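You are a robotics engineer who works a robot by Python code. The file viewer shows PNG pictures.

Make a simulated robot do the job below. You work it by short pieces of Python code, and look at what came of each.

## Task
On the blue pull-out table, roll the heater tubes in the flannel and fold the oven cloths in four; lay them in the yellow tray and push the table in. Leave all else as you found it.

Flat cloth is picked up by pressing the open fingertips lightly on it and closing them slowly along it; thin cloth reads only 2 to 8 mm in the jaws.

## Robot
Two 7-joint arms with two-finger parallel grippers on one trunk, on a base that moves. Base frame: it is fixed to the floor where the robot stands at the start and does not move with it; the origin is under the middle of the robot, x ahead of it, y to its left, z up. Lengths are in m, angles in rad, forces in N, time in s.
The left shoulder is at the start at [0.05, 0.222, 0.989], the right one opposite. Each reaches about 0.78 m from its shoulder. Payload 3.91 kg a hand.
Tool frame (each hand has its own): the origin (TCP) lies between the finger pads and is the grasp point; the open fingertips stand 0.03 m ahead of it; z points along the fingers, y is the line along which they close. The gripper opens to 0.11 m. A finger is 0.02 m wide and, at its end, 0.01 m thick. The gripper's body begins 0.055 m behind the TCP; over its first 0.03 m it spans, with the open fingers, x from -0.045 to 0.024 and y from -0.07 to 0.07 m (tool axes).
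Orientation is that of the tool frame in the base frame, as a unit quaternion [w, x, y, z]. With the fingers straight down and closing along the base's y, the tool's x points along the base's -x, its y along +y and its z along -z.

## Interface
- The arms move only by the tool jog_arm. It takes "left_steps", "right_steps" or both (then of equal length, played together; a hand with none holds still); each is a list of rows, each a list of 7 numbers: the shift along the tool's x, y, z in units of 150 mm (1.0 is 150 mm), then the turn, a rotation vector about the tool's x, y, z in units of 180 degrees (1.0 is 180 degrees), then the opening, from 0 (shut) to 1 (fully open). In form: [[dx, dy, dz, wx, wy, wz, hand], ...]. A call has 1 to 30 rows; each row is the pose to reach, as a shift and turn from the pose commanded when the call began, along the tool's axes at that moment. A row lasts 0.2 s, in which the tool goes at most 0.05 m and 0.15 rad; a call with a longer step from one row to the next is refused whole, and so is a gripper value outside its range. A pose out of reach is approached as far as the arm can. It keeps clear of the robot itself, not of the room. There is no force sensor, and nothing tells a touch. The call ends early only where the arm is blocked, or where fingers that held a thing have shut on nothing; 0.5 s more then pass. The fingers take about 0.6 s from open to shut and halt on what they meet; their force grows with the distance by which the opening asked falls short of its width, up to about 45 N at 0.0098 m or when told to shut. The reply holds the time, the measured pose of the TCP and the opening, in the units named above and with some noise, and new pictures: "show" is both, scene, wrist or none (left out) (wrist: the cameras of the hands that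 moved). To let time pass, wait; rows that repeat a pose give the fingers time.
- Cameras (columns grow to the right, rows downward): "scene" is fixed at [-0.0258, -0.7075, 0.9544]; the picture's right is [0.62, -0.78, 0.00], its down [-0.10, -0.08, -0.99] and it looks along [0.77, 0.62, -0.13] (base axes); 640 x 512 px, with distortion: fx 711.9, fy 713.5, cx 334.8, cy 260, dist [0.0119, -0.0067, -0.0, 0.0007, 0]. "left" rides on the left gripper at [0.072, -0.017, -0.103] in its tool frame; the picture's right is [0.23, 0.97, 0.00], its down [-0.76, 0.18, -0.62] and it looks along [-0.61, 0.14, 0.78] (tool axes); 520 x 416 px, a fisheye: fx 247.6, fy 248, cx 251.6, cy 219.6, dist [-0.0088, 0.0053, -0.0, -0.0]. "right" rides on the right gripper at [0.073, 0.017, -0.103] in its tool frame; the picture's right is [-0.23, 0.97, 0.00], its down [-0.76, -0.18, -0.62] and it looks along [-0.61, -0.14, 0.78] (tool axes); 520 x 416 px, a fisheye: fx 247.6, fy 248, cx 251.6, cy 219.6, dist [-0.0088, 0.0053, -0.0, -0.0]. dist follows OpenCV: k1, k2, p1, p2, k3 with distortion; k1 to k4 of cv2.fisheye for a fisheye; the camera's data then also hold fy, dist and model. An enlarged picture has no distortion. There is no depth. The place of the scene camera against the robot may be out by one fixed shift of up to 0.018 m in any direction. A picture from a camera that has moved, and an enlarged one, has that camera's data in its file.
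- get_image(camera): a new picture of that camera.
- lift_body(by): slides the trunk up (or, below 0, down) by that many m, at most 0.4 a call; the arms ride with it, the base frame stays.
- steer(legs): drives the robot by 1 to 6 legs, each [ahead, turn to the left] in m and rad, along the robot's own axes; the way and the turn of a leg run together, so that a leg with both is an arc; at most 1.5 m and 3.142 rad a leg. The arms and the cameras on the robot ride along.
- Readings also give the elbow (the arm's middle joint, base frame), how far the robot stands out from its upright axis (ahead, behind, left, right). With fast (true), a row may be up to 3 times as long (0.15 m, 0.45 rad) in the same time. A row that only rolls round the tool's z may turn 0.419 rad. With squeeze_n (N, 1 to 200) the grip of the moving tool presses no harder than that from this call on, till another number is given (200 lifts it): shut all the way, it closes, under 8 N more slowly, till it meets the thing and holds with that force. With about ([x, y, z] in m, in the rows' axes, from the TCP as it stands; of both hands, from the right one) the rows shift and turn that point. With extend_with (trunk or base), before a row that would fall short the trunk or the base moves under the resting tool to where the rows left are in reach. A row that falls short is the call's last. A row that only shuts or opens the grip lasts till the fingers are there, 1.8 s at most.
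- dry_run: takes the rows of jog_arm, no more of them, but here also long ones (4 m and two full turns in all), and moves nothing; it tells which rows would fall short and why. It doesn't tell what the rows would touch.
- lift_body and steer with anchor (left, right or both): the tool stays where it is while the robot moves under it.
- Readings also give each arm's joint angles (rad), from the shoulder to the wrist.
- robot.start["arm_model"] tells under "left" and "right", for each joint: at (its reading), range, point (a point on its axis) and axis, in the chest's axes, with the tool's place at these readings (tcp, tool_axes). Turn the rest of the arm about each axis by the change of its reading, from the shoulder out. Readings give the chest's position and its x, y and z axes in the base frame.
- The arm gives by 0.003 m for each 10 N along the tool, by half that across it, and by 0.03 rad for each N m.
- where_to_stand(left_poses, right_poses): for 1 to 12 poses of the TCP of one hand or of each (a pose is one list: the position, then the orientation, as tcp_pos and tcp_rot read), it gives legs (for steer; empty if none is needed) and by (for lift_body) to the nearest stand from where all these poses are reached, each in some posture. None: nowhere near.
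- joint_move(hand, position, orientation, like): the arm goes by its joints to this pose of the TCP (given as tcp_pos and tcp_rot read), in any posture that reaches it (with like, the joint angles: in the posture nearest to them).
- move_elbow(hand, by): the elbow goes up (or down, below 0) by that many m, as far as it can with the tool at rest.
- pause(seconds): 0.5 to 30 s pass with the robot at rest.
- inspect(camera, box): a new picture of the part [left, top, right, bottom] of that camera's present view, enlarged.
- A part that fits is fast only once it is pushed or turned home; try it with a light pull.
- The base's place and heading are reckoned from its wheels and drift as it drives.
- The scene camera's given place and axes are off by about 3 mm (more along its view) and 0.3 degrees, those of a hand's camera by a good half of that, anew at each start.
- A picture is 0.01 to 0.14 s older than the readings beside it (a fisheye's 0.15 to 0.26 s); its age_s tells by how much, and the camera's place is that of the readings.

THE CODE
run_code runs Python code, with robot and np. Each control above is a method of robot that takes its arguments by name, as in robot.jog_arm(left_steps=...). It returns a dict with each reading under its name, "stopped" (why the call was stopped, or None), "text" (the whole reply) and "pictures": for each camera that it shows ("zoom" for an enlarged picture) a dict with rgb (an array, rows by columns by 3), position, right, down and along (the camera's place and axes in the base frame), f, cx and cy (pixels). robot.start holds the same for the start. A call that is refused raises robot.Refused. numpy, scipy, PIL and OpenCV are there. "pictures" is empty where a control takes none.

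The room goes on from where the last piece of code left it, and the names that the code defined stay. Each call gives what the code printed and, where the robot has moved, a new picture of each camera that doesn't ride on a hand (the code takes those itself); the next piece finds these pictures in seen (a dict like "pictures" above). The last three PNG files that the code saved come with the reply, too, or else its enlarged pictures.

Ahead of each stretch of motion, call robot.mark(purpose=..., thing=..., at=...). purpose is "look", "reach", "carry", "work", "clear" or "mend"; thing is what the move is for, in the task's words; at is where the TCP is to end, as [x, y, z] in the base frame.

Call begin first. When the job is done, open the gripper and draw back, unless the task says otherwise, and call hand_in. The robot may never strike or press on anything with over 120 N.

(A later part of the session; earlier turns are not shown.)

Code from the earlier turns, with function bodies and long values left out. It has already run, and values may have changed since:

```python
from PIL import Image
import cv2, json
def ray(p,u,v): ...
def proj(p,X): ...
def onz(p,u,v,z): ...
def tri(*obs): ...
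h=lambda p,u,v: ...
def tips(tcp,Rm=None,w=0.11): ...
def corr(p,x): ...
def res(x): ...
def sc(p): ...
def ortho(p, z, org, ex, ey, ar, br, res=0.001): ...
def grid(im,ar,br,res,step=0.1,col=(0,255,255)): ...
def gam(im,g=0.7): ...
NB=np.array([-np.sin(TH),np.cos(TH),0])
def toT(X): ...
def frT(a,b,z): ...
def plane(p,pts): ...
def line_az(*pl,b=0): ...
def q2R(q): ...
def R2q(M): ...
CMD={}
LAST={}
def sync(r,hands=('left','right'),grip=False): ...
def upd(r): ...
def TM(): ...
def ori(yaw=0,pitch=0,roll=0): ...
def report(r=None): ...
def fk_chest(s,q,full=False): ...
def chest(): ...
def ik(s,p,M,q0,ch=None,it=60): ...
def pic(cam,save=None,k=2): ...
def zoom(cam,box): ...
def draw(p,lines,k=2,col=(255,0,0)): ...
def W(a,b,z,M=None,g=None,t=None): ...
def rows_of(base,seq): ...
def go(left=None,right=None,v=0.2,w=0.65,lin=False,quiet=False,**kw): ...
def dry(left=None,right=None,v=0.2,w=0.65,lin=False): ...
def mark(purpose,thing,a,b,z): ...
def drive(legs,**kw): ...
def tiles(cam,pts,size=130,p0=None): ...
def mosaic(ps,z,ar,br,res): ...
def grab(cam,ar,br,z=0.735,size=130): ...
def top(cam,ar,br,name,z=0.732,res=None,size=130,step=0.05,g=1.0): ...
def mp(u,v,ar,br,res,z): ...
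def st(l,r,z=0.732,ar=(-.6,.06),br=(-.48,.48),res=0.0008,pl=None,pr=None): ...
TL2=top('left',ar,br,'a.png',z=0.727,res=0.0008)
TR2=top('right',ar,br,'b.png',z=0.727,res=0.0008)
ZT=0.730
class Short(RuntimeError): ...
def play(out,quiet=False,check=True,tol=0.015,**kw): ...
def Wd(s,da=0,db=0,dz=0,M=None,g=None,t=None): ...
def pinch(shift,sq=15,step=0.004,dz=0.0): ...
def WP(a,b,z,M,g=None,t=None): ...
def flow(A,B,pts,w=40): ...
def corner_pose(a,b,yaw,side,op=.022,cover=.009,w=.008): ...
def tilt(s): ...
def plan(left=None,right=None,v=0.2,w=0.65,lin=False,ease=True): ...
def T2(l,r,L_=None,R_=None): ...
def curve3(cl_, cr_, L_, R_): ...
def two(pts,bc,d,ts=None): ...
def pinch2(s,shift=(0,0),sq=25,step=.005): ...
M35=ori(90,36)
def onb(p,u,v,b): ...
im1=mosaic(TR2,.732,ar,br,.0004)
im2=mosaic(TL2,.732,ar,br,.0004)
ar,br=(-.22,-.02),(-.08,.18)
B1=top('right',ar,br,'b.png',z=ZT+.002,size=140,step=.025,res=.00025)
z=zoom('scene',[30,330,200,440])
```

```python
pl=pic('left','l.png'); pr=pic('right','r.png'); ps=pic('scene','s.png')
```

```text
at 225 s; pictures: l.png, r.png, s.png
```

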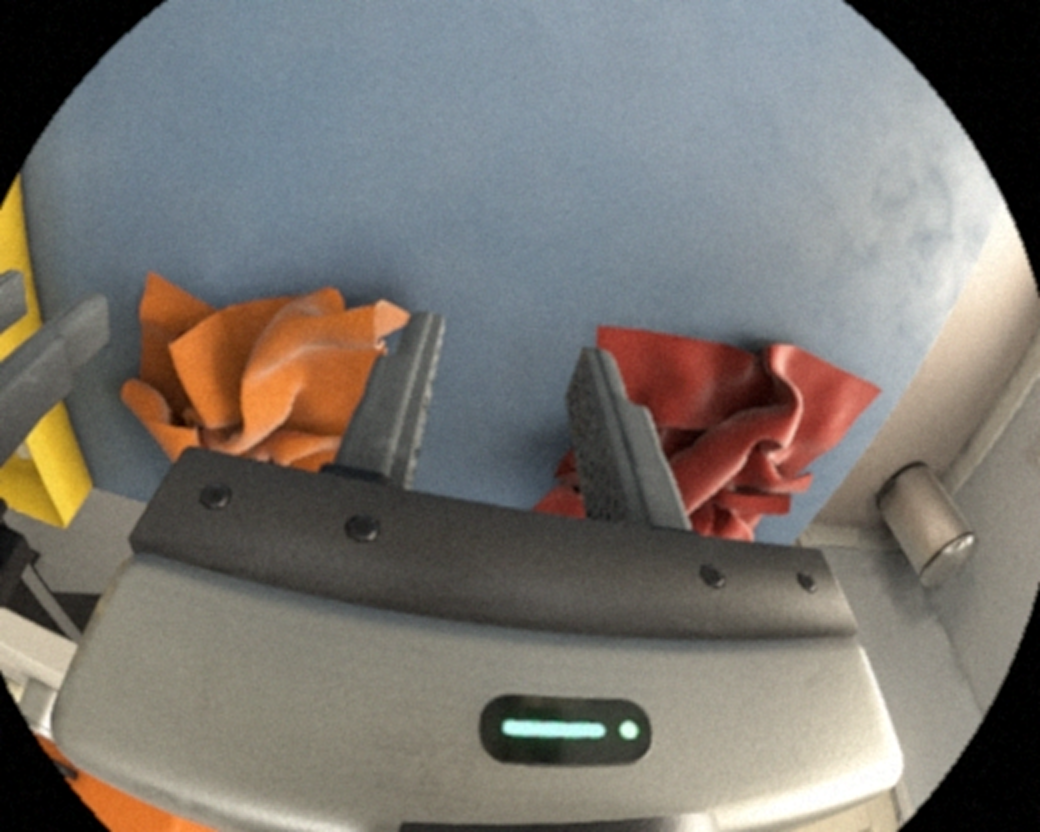

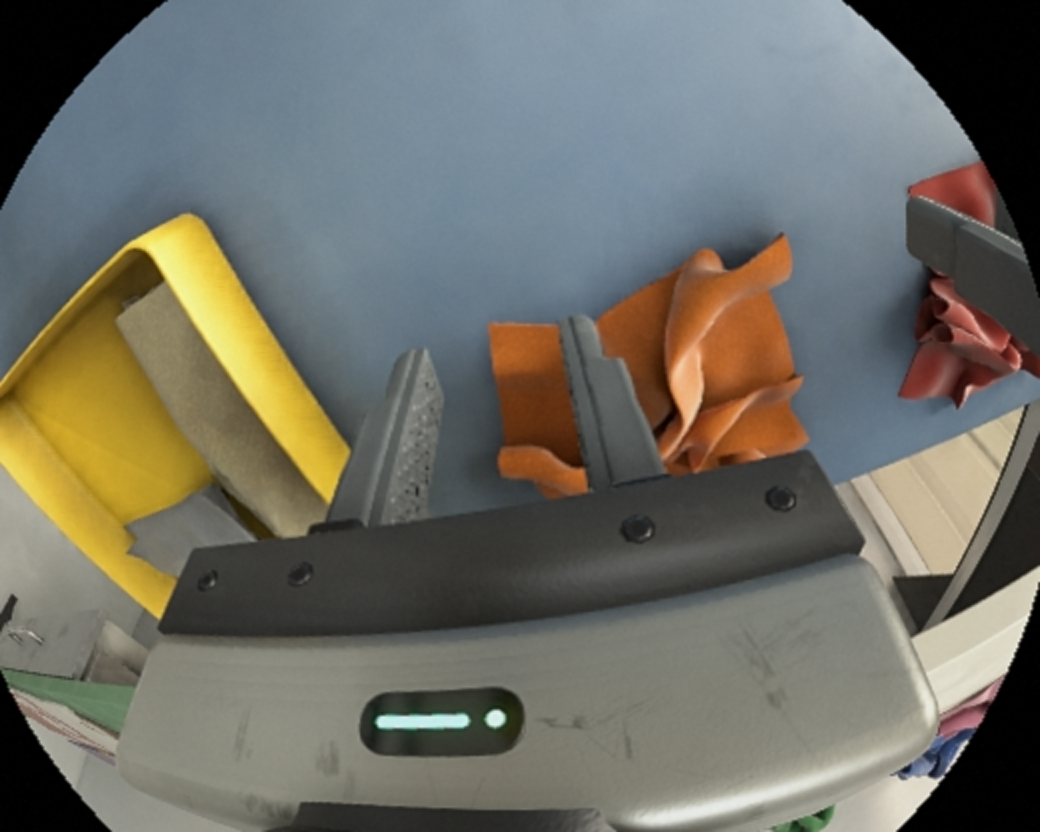

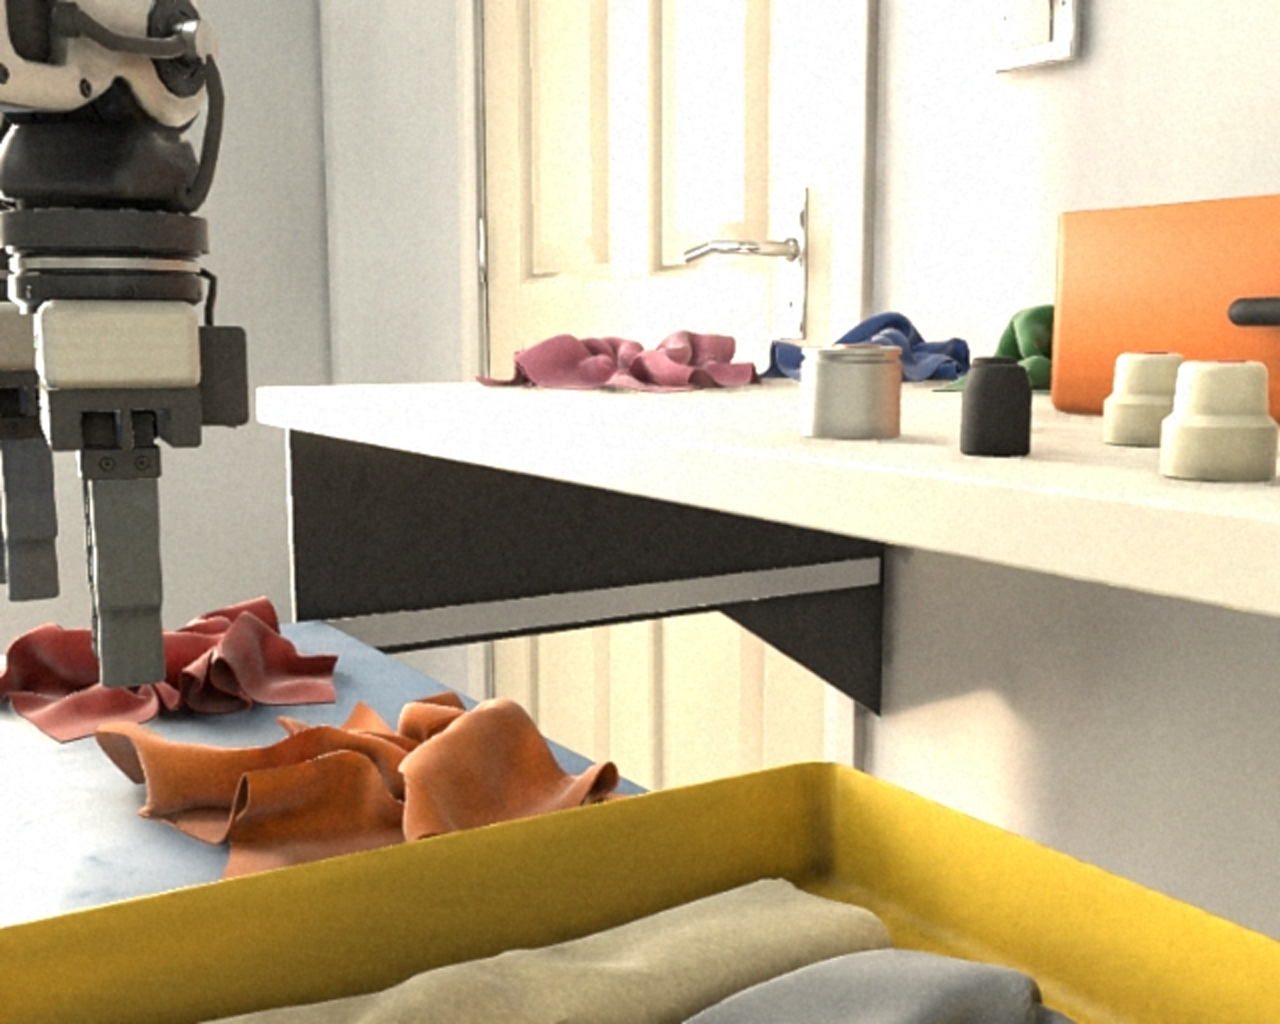

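```python
zl=zoom('left',[120,115,220,195]); zr=zoom('right',[330,100,430,180]); zs=zoom('scene',[30,340,155,440])
for n,z in (('a',zl),('b',zr),('c',zs)):
    print(z['rgb'].shape)
    Image.fromarray(cv2.resize(z['rgb'],None,fx=2,fy=2,interpolation=cv2.INTER_CUBIC)).save(n+'.png')
```

```text
(520, 520, 3)
(520, 520, 3)
(512, 640, 3)
at 225 s; pictures: a.png, b.png, c.png
```

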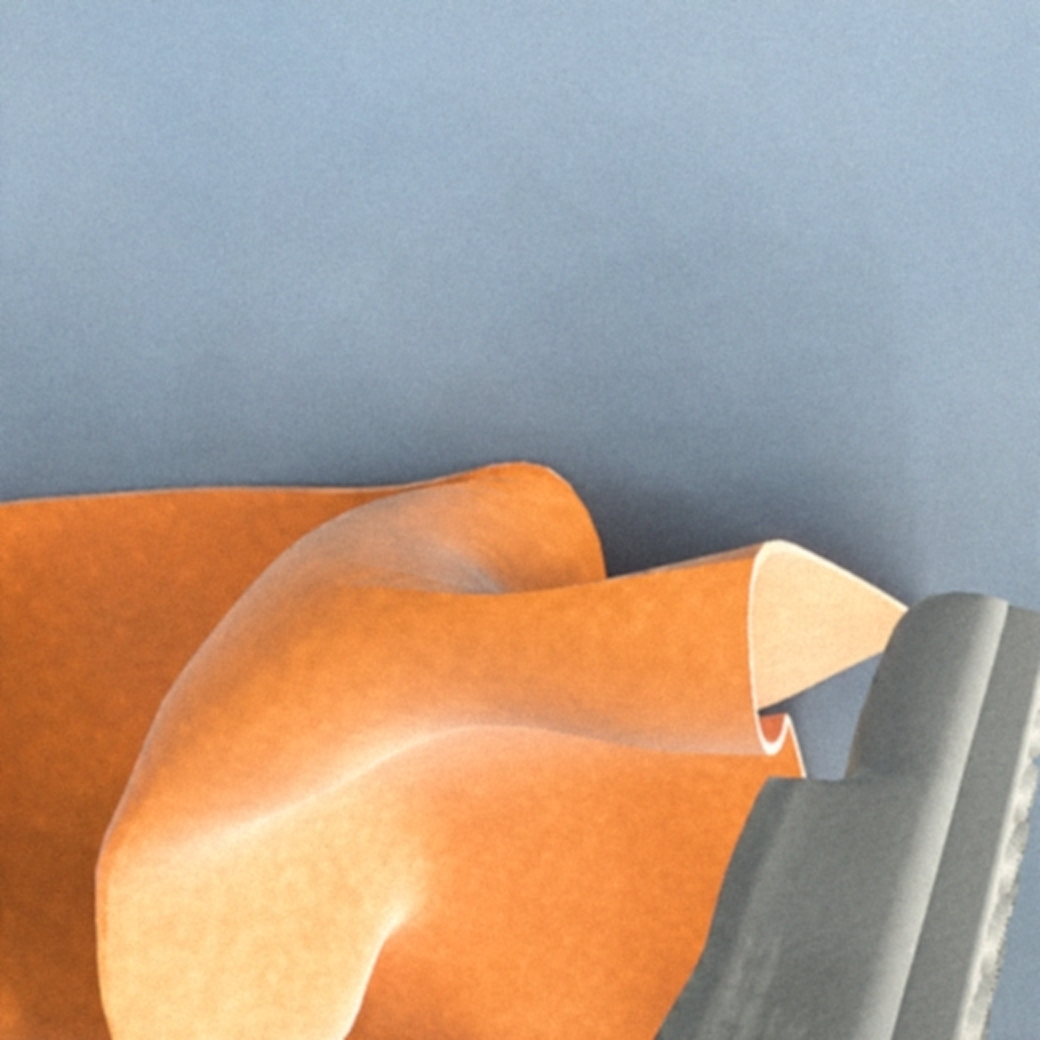

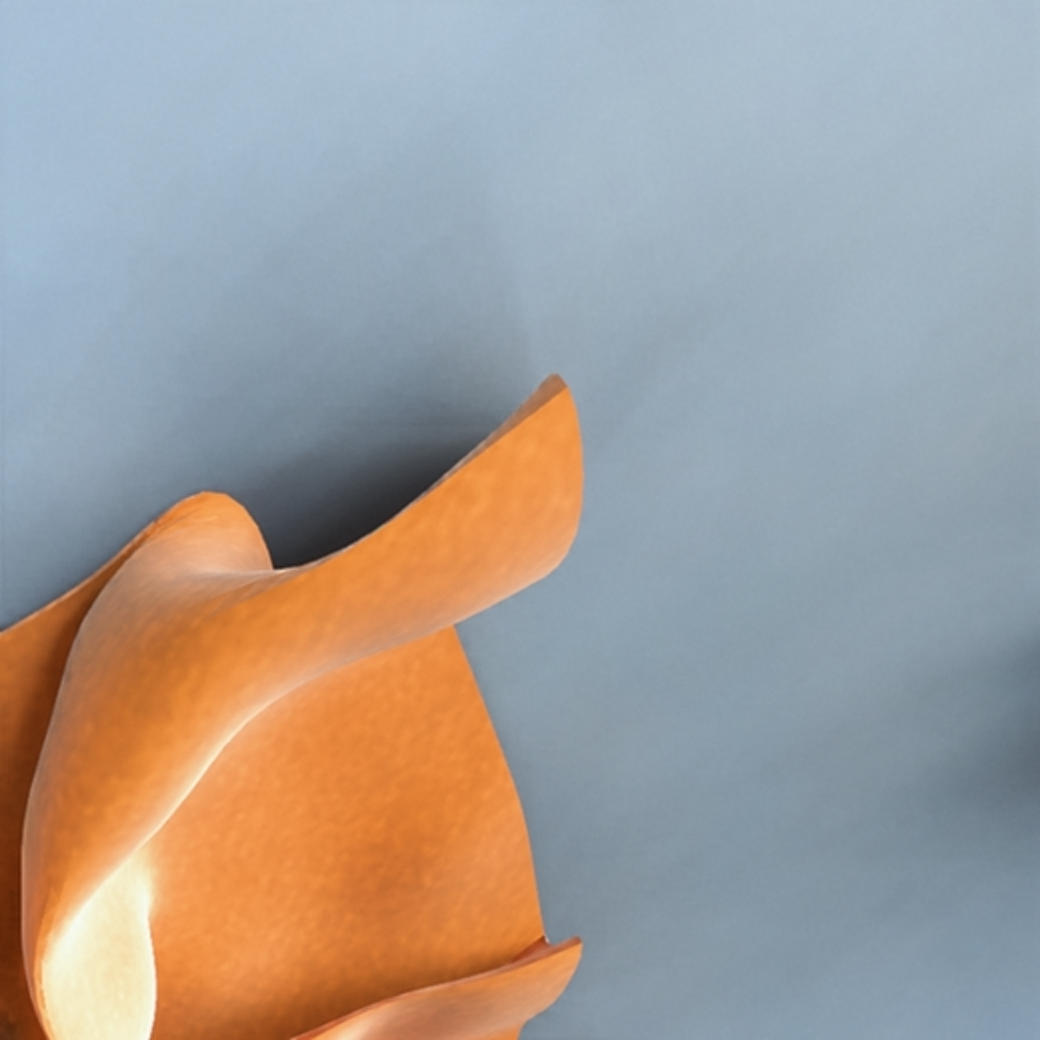

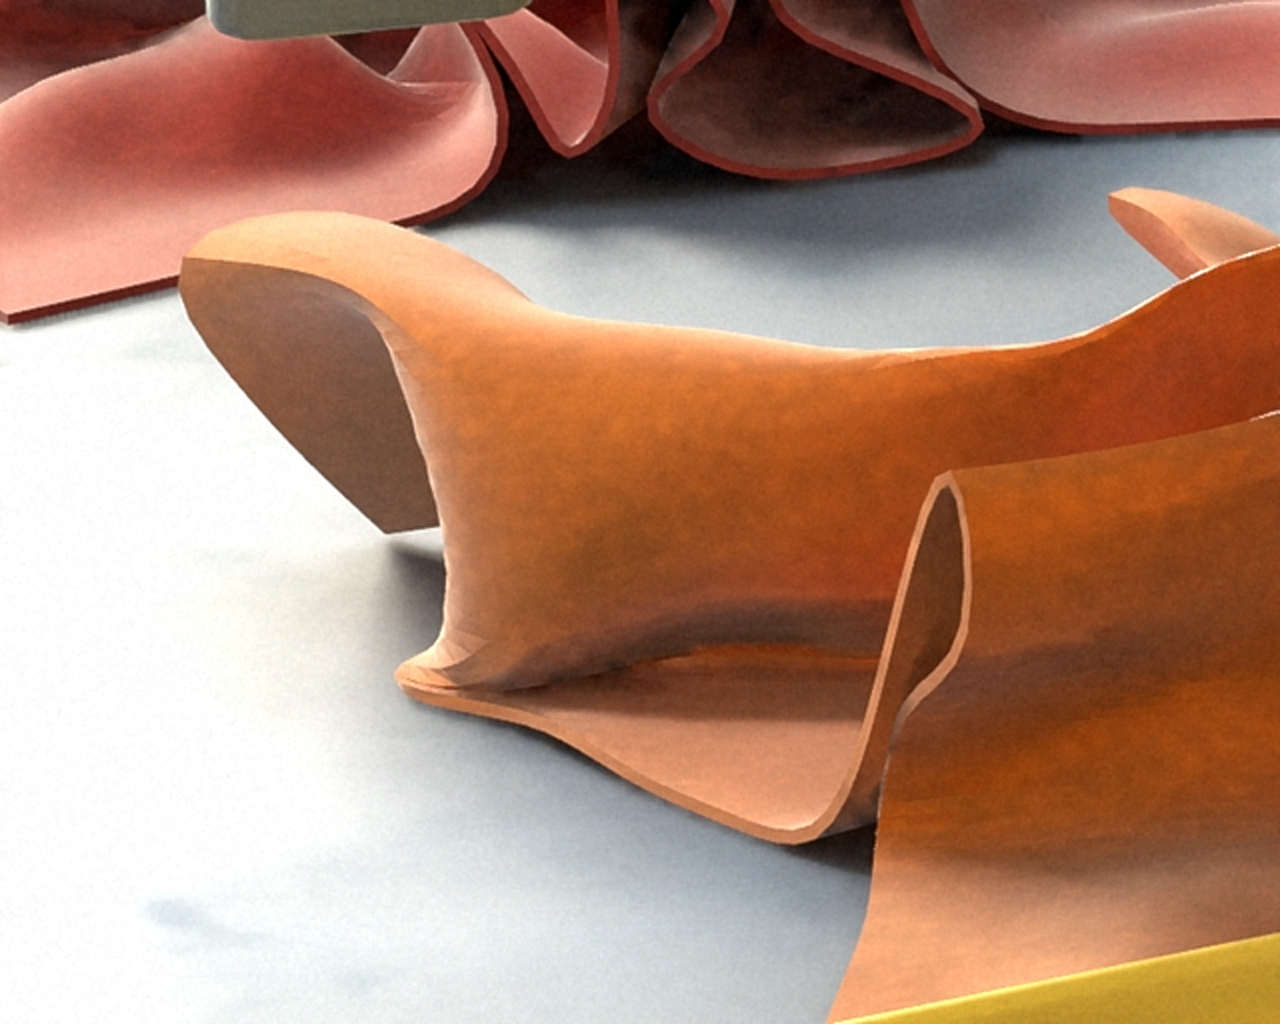

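```python
X,e=tri(h(zs,385,533),h(zl,945,632)); print('tip',toT(X),e)
print('tip on table',toT(onz(*h(zs,385,533),0.733)),toT(onz(*h(zl,945,632),0.733)))
X,e=tri(h(zs,183,262),h(zl,765,545),h(zr,565,385)); print('arch near',toT(X),e)
X,e=tri(h(zl,770,752),h(zr,560,565)); print('arch far',toT(X),e)
X,e=tri(h(zl,520,463),h(zr,205,492),h(zs,398,680)); print('bottom fold',toT(X),e)
print(toT(onz(*h(pr,488,323),0.732)), toT(onz(*h(pl,150,271),0.732)))
print(toT(CMD['left'][0]),toT(CMD['right'][0]))
```

```text
tip [-0.1707  0.1251  0.7304] [0.001, 0.001]
tip on table [-0.1736  0.1154  0.733 ] [-0.1709  0.1252  0.733 ]
arch near [-0.1897  0.1071  0.762 ] [0.0017, 0.0021, 0.003]
arch far [-0.1619  0.1097  0.7522] [0.0001, 0.0001]
bottom fold [-0.1796  0.0766  0.732 ] [0.0008, 0.0016, 0.0014]
[-0.1759 -0.0377  0.732 ] [-0.1775 -0.0325  0.732 ]
[-0.21  0.16  0.85] [-0.2  -0.02  0.85]
at 225 s; pictures: none, as the robot has not moved
```

```python
zl2=zoom('left',[50,120,140,210]); zr2=zoom('right',[230,130,330,230])
for n,z in (('a',zl2),('b',zr2)):
    Image.fromarray(cv2.resize(z['rgb'],None,fx=2,fy=2,interpolation=cv2.INTER_CUBIC)).save(n+'.png')
X,e=tri(h(zs,945,478),h(pl,169,345)); print('pleat top',toT(X),e)
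print('left base',toT(onz(*h(zs,800,840),0.731)))
```

```text
pleat top [-0.1545  0.0009  0.7661] [0.0004, 0.0004]
left base [-0.1617  0.0223  0.731 ]
at 225 s; pictures: a.png, b.png
```

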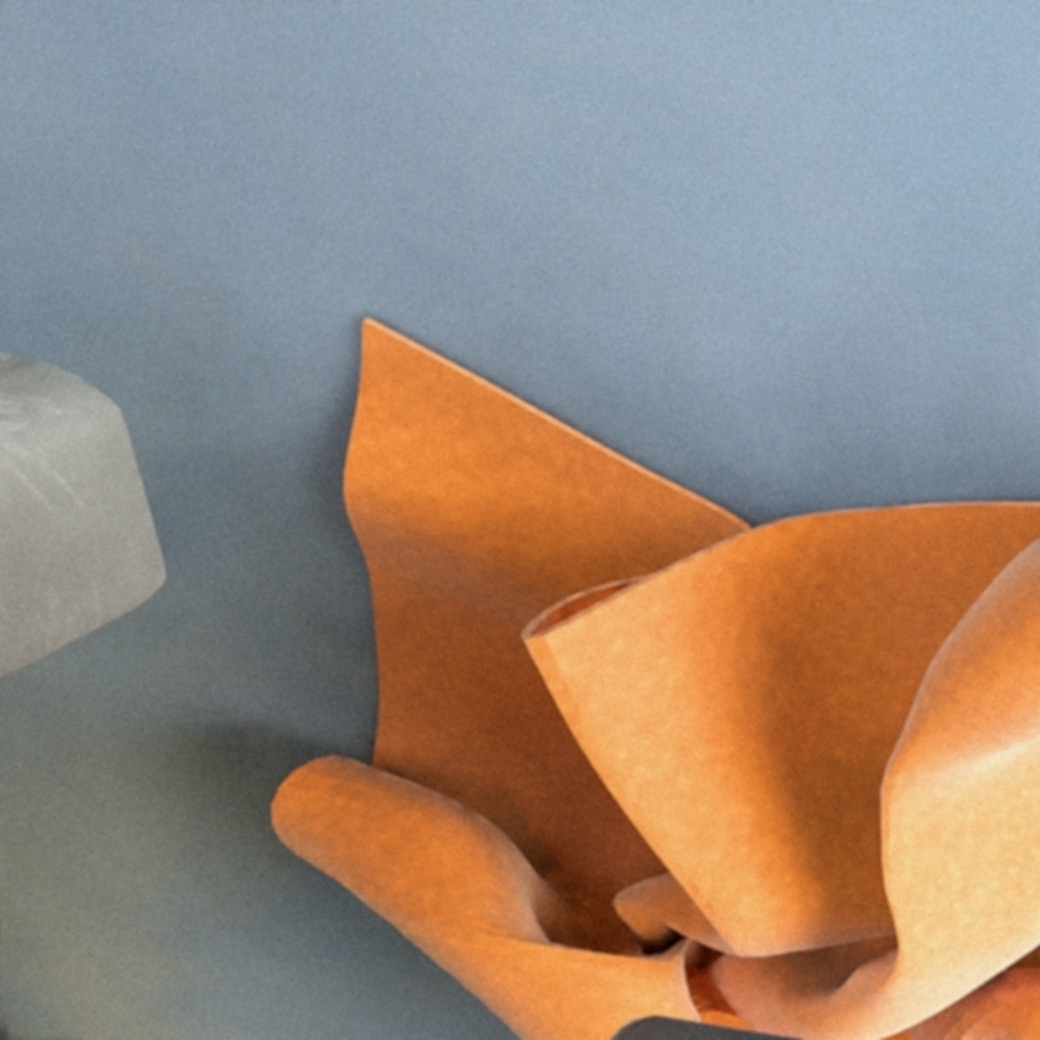

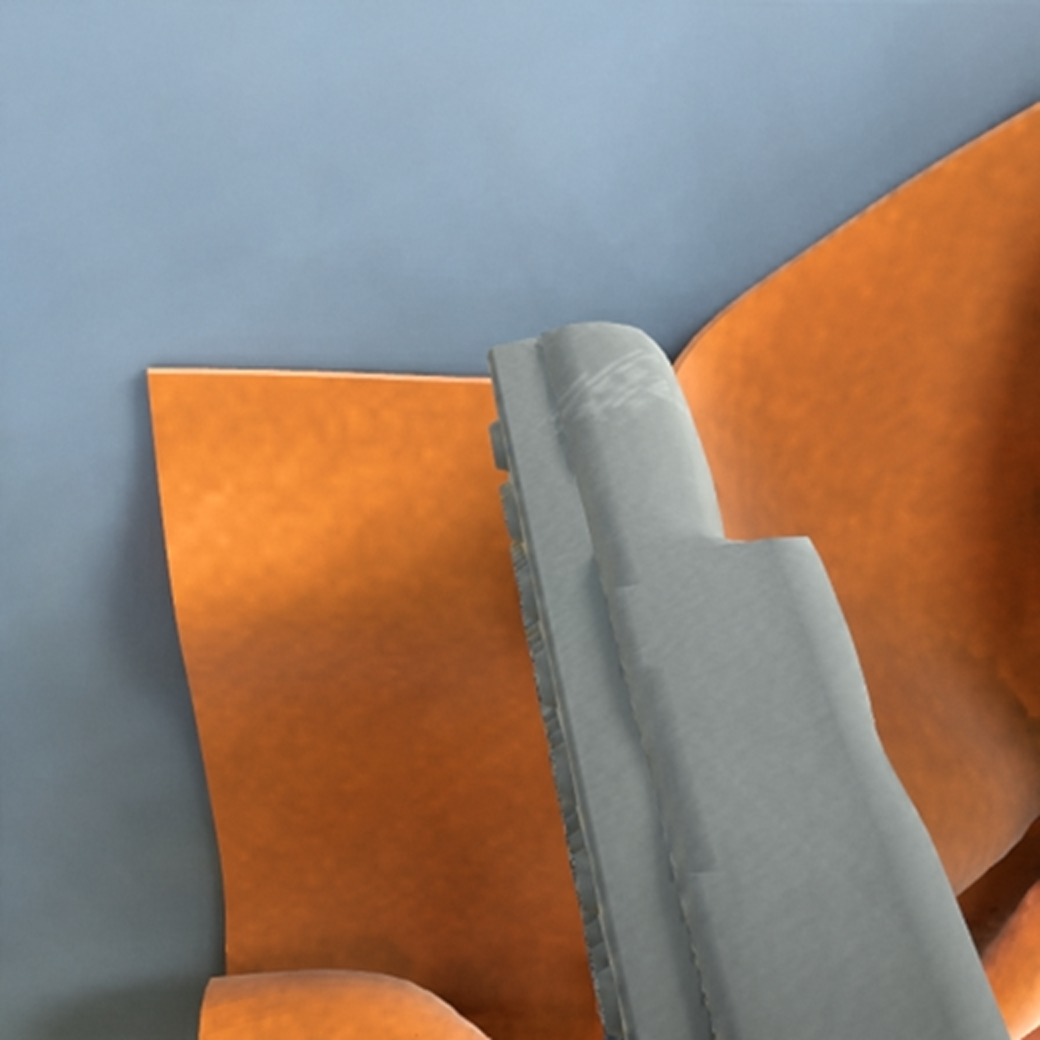

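```python
c,u=corner_pose(-0.1762,-0.0365,-20,+1,op=.040,cover=.009,w=.008); print(c,u)
M=ori(-20)
mark('reach','orange oven cloth',c[0],c[1],.759)
p1=c-u*.024; p2=c-u*.017; p3=c-u*.002
go(right=[W(p1[0],p1[1],.80,M,.04),W(p2[0],p2[1],.777,M,.04,t=.4),W(p3[0],p3[1],.770,M,.04,t=.4),W(c[0],c[1],.759,M,.04,t=.4)],v=.12)
import time; time.sleep(.3)
zr=zoom('right',[180,110,340,270]); zl=zoom('left',[40,110,160,230])
for n,z in (('a',zr),('b',zl)):
    Image.fromarray(cv2.resize(z['rgb'],None,fx=1.6,fy=1.6,interpolation=cv2.INTER_CUBIC)).save(n+'.png')
```

```text
[-0.1588 -0.012 ] [0.342  0.9397]
left T [-0.2085  0.1597  0.8516] err [ 0.0015 -0.0003  0.0016] rot err 0.009 w 0.0416 q [1.747, 0.248, -1.724, 1.063, -1.375, 1.559, -2.342] elb [-0.424  0.352  1.041]
right T [-0.1584 -0.0119  0.7617] err [0.0003 0.0001 0.0027] rot err 0.005 w 0.0398 q [1.511, 0.052, -1.621, 0.592, 1.58, -1.489, 0.892] elb [-0.415 -0.143  0.974]
base [-0.7625  0.0751  0.    ] 0.02 chest [-0.2475, 0.0273, 0.9921] clock 227.1 stopped None
at 227 s; pictures: scene, a.png, b.png
```

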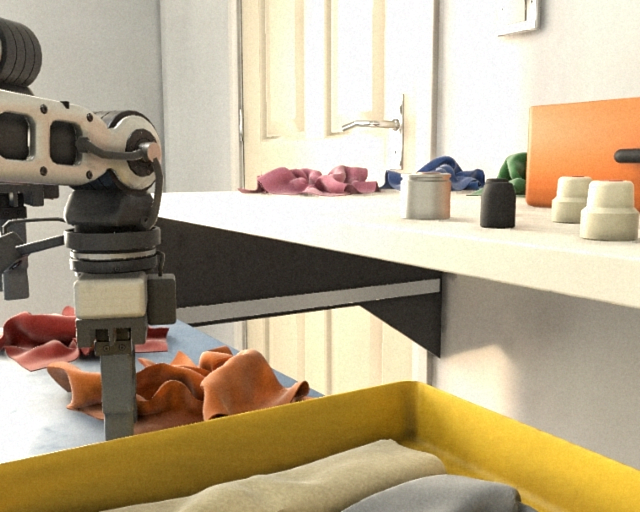

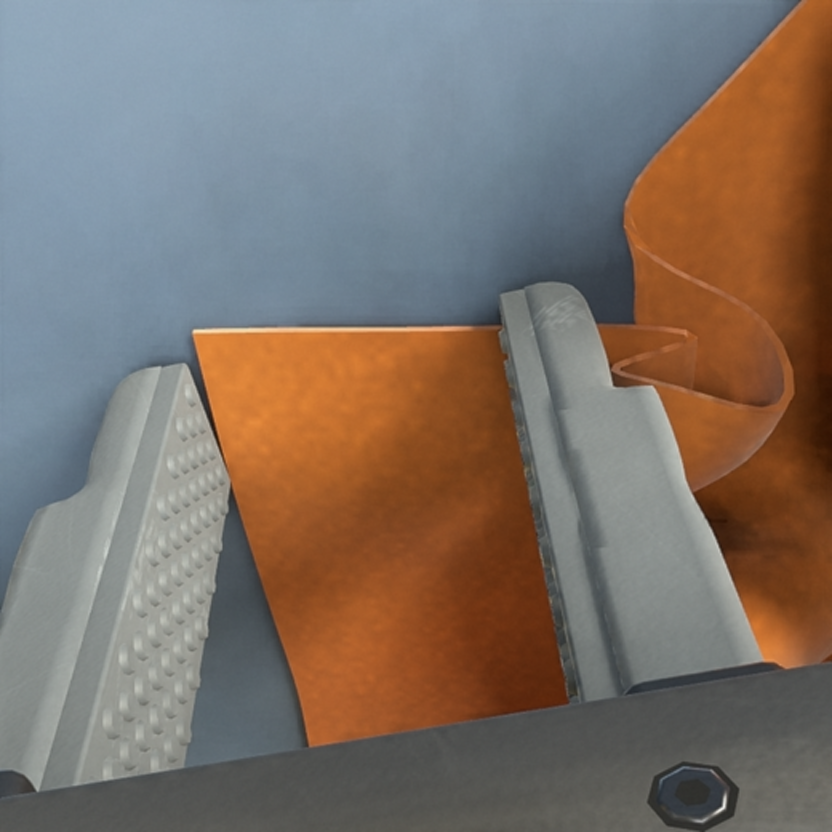

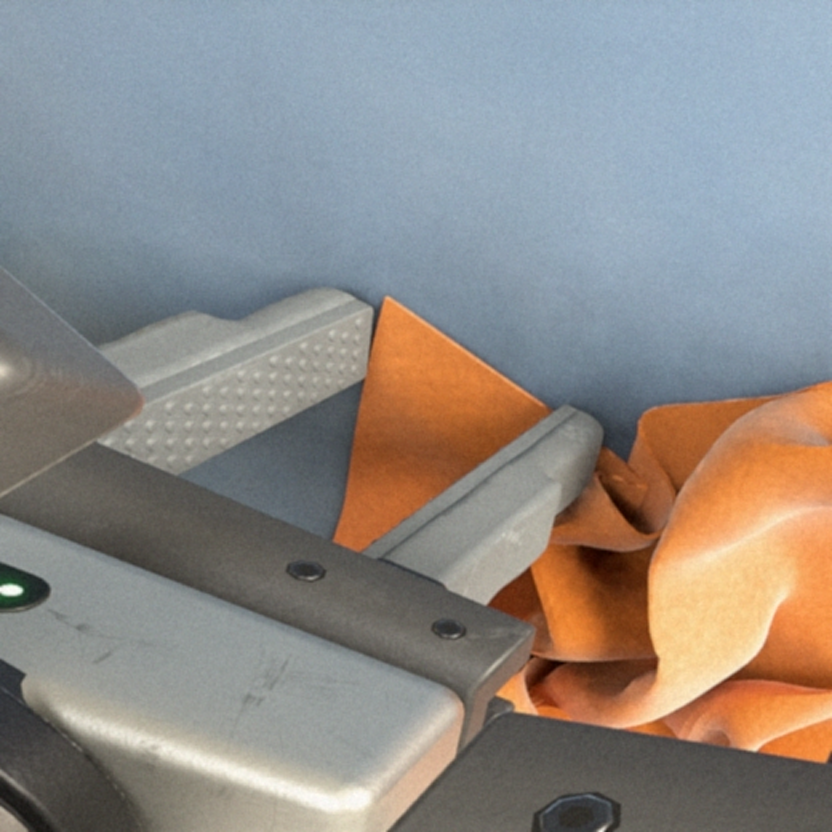

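```python
mark('work','orange oven cloth',c[0],c[1],.759)
M=ori(-20,0,1.5)
go(right=[Wd('right',u[0]*.001,u[1]*.001,0,M,.035,t=.2),Wd('right',u[0]*.002,u[1]*.002,0,M,.030,t=.2),Wd('right',u[0]*.003,u[1]*.003,0,M,.025,t=.2)],squeeze_n=20)
time.sleep(.25)
zr=zoom('right',[180,110,340,270]); zl=zoom('left',[40,110,160,230])
for n,z in (('a',zr),('b',zl)):
    Image.fromarray(cv2.resize(z['rgb'],None,fx=1.6,fy=1.6,interpolation=cv2.INTER_CUBIC)).save(n+'.png')
```

```text
left T [-0.2084  0.1599  0.8515] err [ 0.0016 -0.0001  0.0015] rot err 0.009 w 0.0416 q [1.747, 0.248, -1.724, 1.061, -1.375, 1.559, -2.342] elb [-0.424  0.352  1.04 ]
right T [-0.1574 -0.0094  0.7619] err [ 0.0003 -0.0002  0.0029] rot err 0.003 w 0.0251 q [1.508, 0.051, -1.606, 0.576, 1.59, -1.485, 0.88] elb [-0.416 -0.142  0.973]
base [-0.7624  0.0751  0.    ] 0.02 chest [-0.2474, 0.0274, 0.992] clock 228.1 stopped None
at 228 s; pictures: scene, a.png, b.png
```

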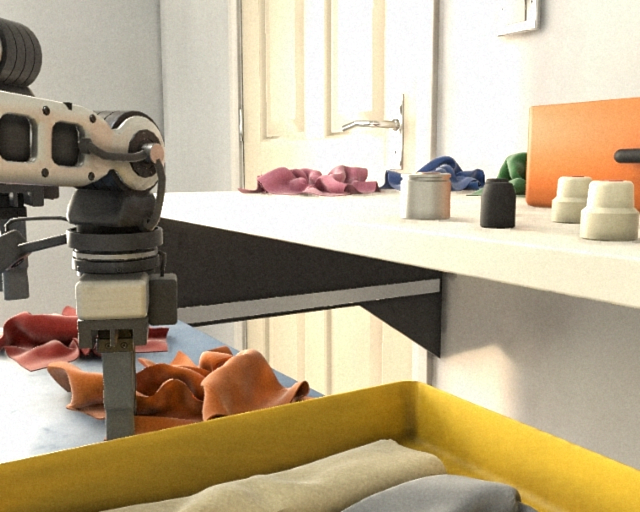

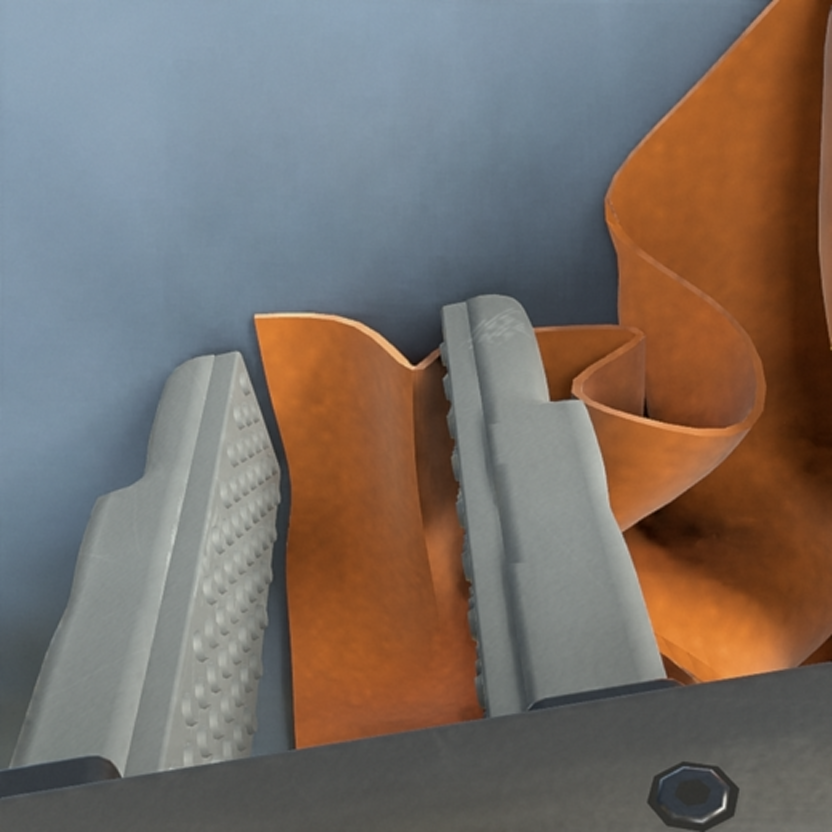

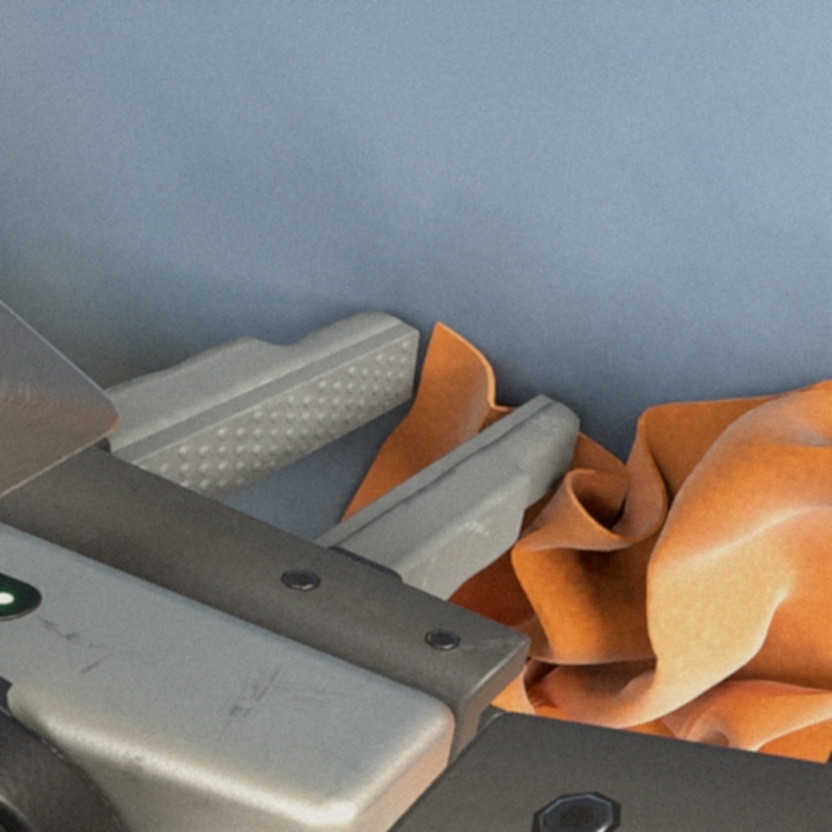

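```python
pinch2('right',shift=u*.003,sq=20)
if LAST['right_gripper_width']>0.0012:
    mark('work','orange oven cloth',-.35,-.05,.805)
    go(right=[W(-.185,-.02,.79,ori(-22),0),W(-.27,-.04,.815,ori(-28),0),W(-.35,-.05,.805,ori(-32),0)],v=.16)
    time.sleep(.3)
    pl=pic('left','l.png'); pr=pic('right','r.png')
```

```text
STOPPED stopped in row 4 (right hand): the held thing left the tool; the commanded pose is now the measured one ['stopped in row 4 (right hand): the held thing left the tool; the commanded pose is now the measured one'] {'right': np.float64(0.003219642735131184)}
left T [-0.2083  0.1599  0.8514] err [ 0.0017 -0.0001  0.0014] rot err 0.007 w 0.0416 q [1.747, 0.248, -1.724, 1.061, -1.375, 1.559, -2.342] elb [-0.424  0.352  1.04 ]
right T [-0.1567 -0.0067  0.7622] err [-0.     -0.0004  0.0032] rot err 0.007 w 0.0051 q [1.508, 0.042, -1.604, 0.572, 1.585, -1.484, 0.885] elb [-0.415 -0.139  0.973]
base [-0.7624  0.0751  0.    ] 0.02 chest [-0.2471, 0.0272, 0.9919] clock 235.0 stopped stopped in row 4 (right hand): the held thing left the tool; the commanded pose is now the measured one
right width 0.0024 z 0.7618 clock 236.1
left T [-0.2083  0.1599  0.8518] err [ 0.0017 -0.0001  0.0018] rot err 0.006 w 0.0416 q [1.747, 0.248, -1.723, 1.061, -1.375, 1.56, -2.342] elb [-0.424  0.352  1.041]
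right T [-0.3498 -0.0501  0.8044] err [ 0.0002 -0.0001 -0.0006] rot err 0.005 w 0.0024 q [1.602, 0.663, -1.6, 1.89, 1.588, -1.552, 1.787] elb [-0.466 -0.315  0.999]
base [-0.7624  0.0751  0.    ] 0.02 chest [-0.2472, 0.0272, 0.9919] clock 238.2 stopped None
at 238 s; pictures: scene, l.png, r.png
```

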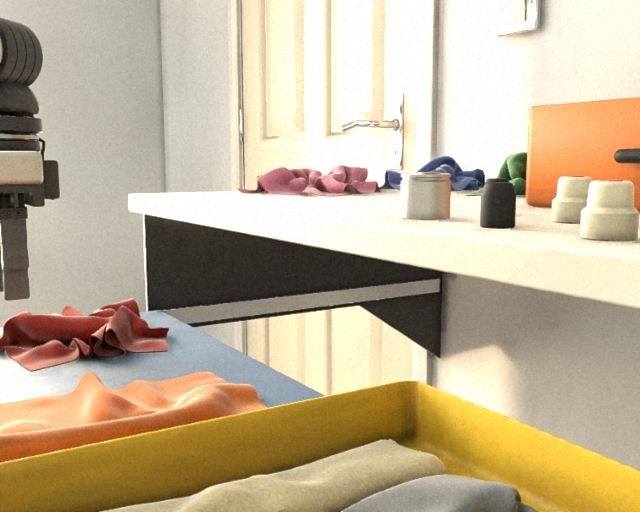

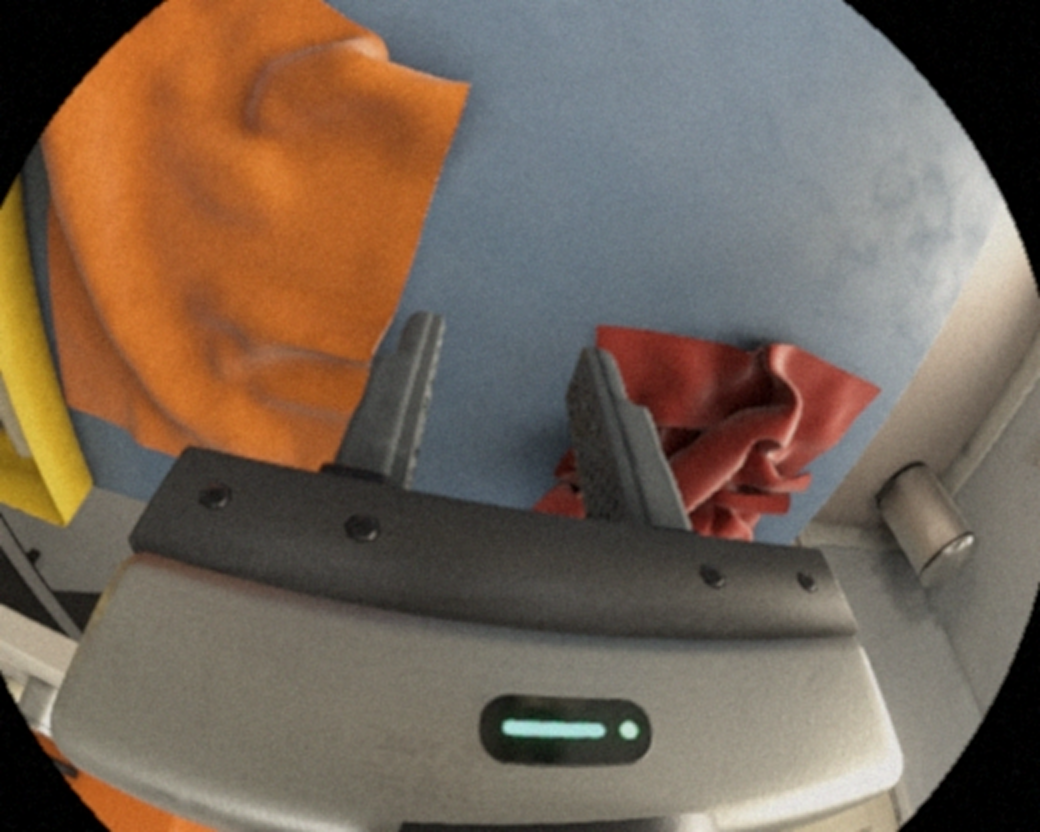

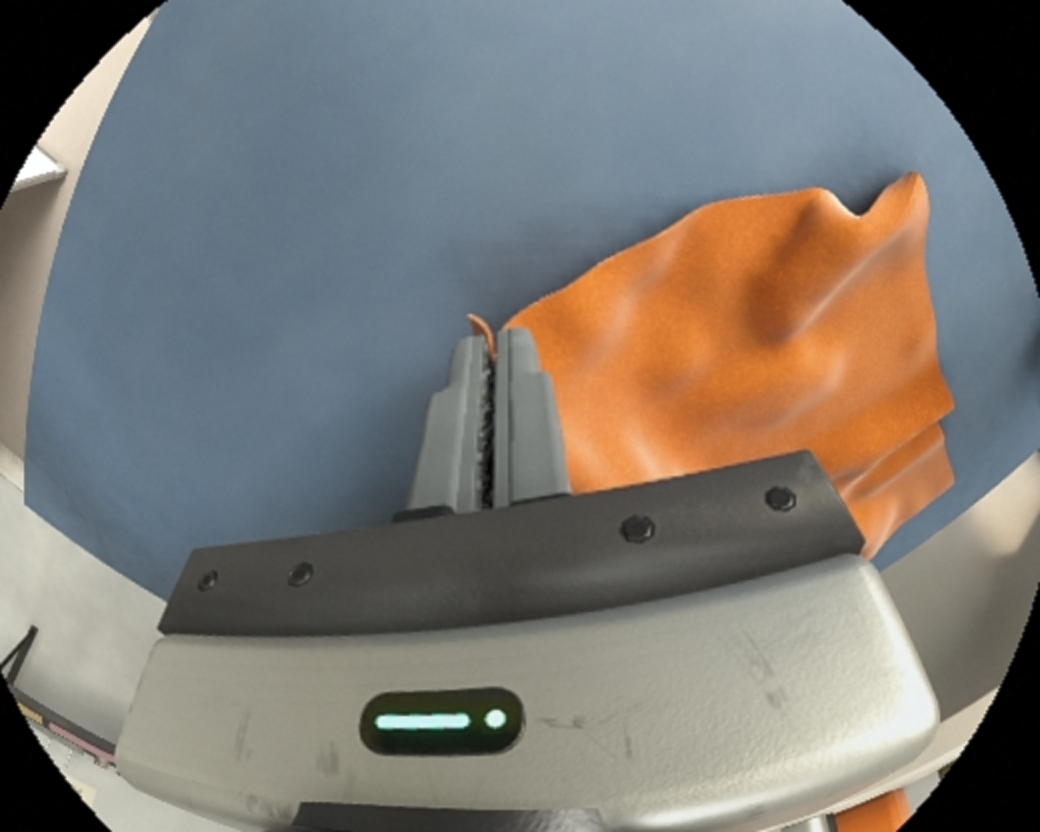

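```python
top('left',(-0.42,0.04),(-0.16,0.24),'t.png')
print(T2((469,85),(917,172)), toT(onz(*h(pl,469,85),.732)),toT(onz(*h(pr,917,172),.732)))
zl=zoom('left',[160,0,260,100]); Image.fromarray(cv2.resize(zl['rgb'],None,fx=1.6,fy=1.6,interpolation=cv2.INTER_CUBIC)).save('a.png')
zr=zoom('right',[390,60,490,160]); Image.fromarray(cv2.resize(zr['rgb'],None,fx=1.6,fy=1.6,interpolation=cv2.INTER_CUBIC)).save('b.png')
```

```text
t.png res 0.00041818181818181814 a=0.0400-v*res b=0.2400-u*res
(array([-0.2857,  0.1262,  0.7376]), 0.0001) [-0.2859  0.1259  0.732 ] [-0.2817  0.1302  0.732 ]
at 238 s; pictures: t.png, a.png, b.png
```

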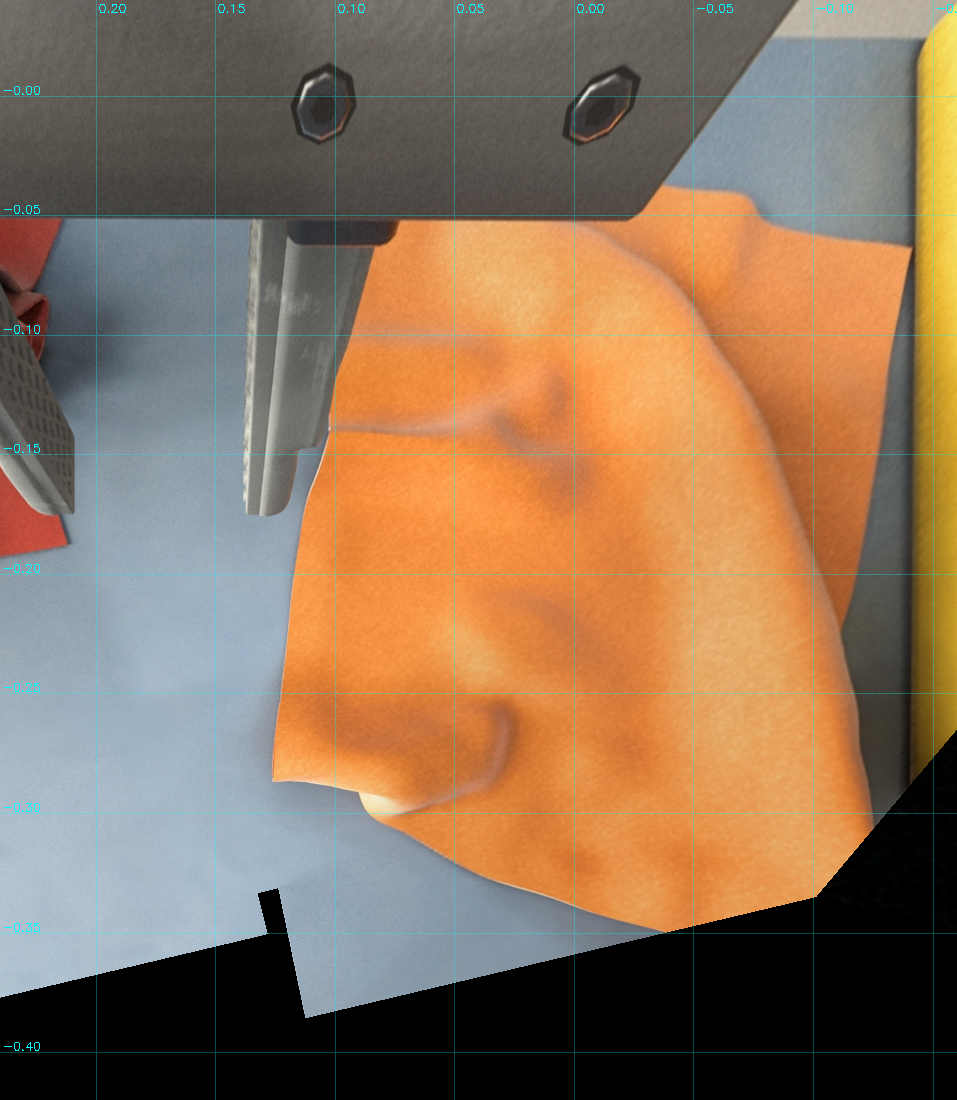

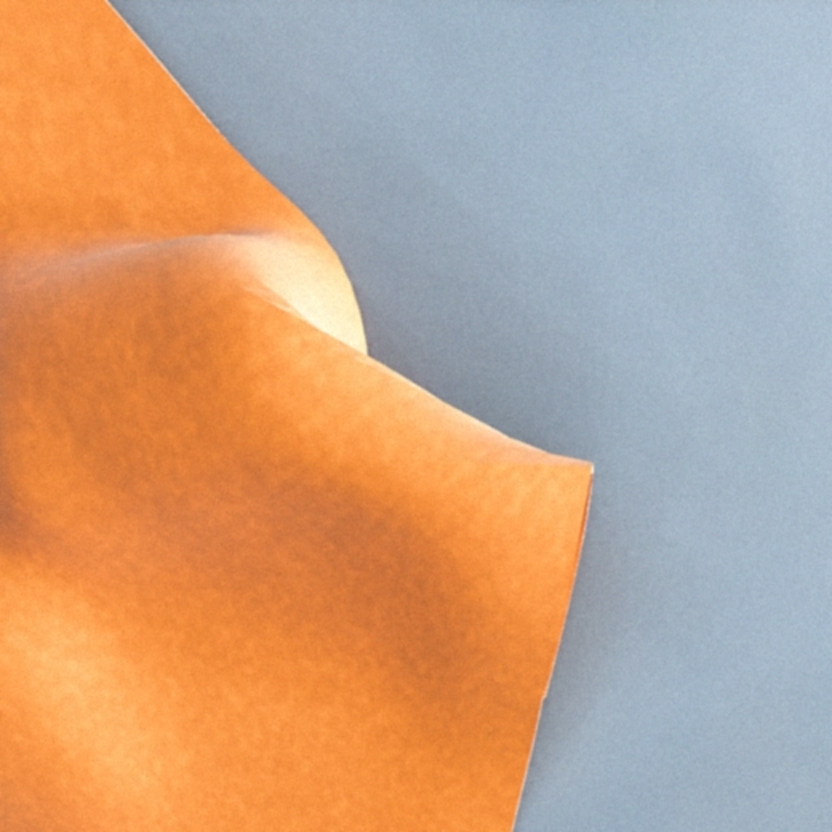

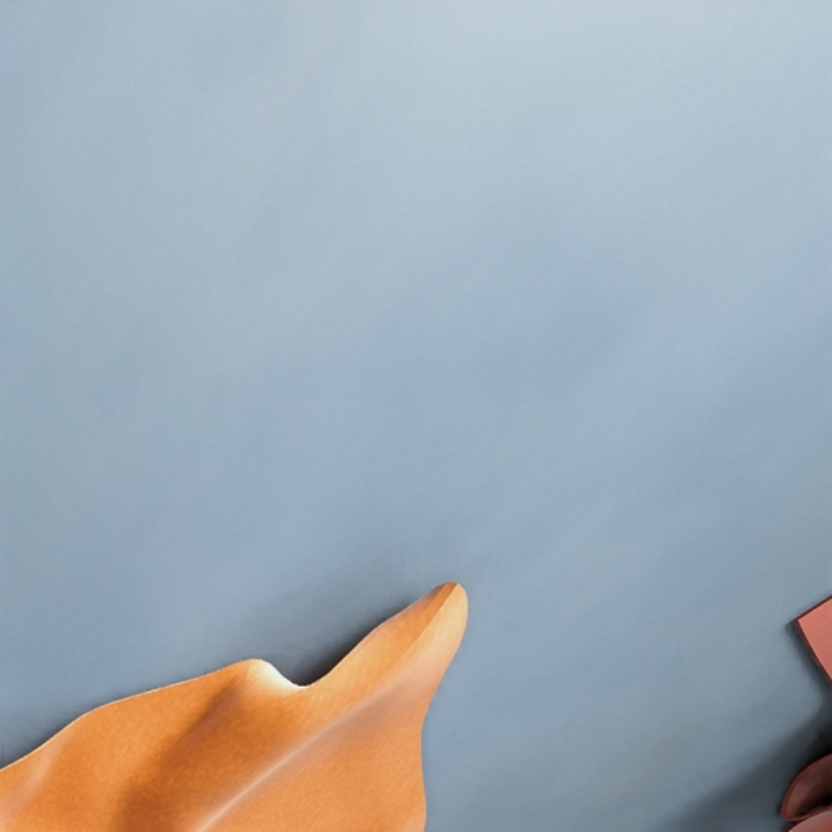

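```python
M=ori(83)
mark('reach','orange oven cloth',-.2125,.110,.759)
go(left=[W(-.2125,.125,.815,ori(55),.045),W(-.2125,.110,.78,M,.045),W(-.2125,.110,.759,M,.045,t=.4)],v=.15)
mark('work','orange oven cloth',-.1975,.108,.759)
pinch2('left',shift=(.015,-.002),sq=20,step=.0075)
time.sleep(.25)
pl=pic('left','l.png'); pr=pic('right','r.png')
```

```text
left T [-0.2099  0.1104  0.7618] err [0.0026 0.0004 0.0028] rot err 0.011 w 0.0447 q [1.609, 0.096, -1.82, 0.953, -1.403, 1.398, -0.853] elb [-0.415  0.307  0.999]
right T [-0.35   -0.0502  0.8043] err [ 0.     -0.0002 -0.0007] rot err 0.003 w 0.0024 q [1.6, 0.663, -1.6, 1.89, 1.587, -1.552, 1.785] elb [-0.466 -0.315  0.999]
base [-0.7625  0.0751  0.    ] 0.02 chest [-0.2474, 0.0273, 0.9921] clock 241.6 stopped None
left width 0.0103 z 0.7617 clock 243.4
at 244 s; pictures: scene, l.png, r.png
```

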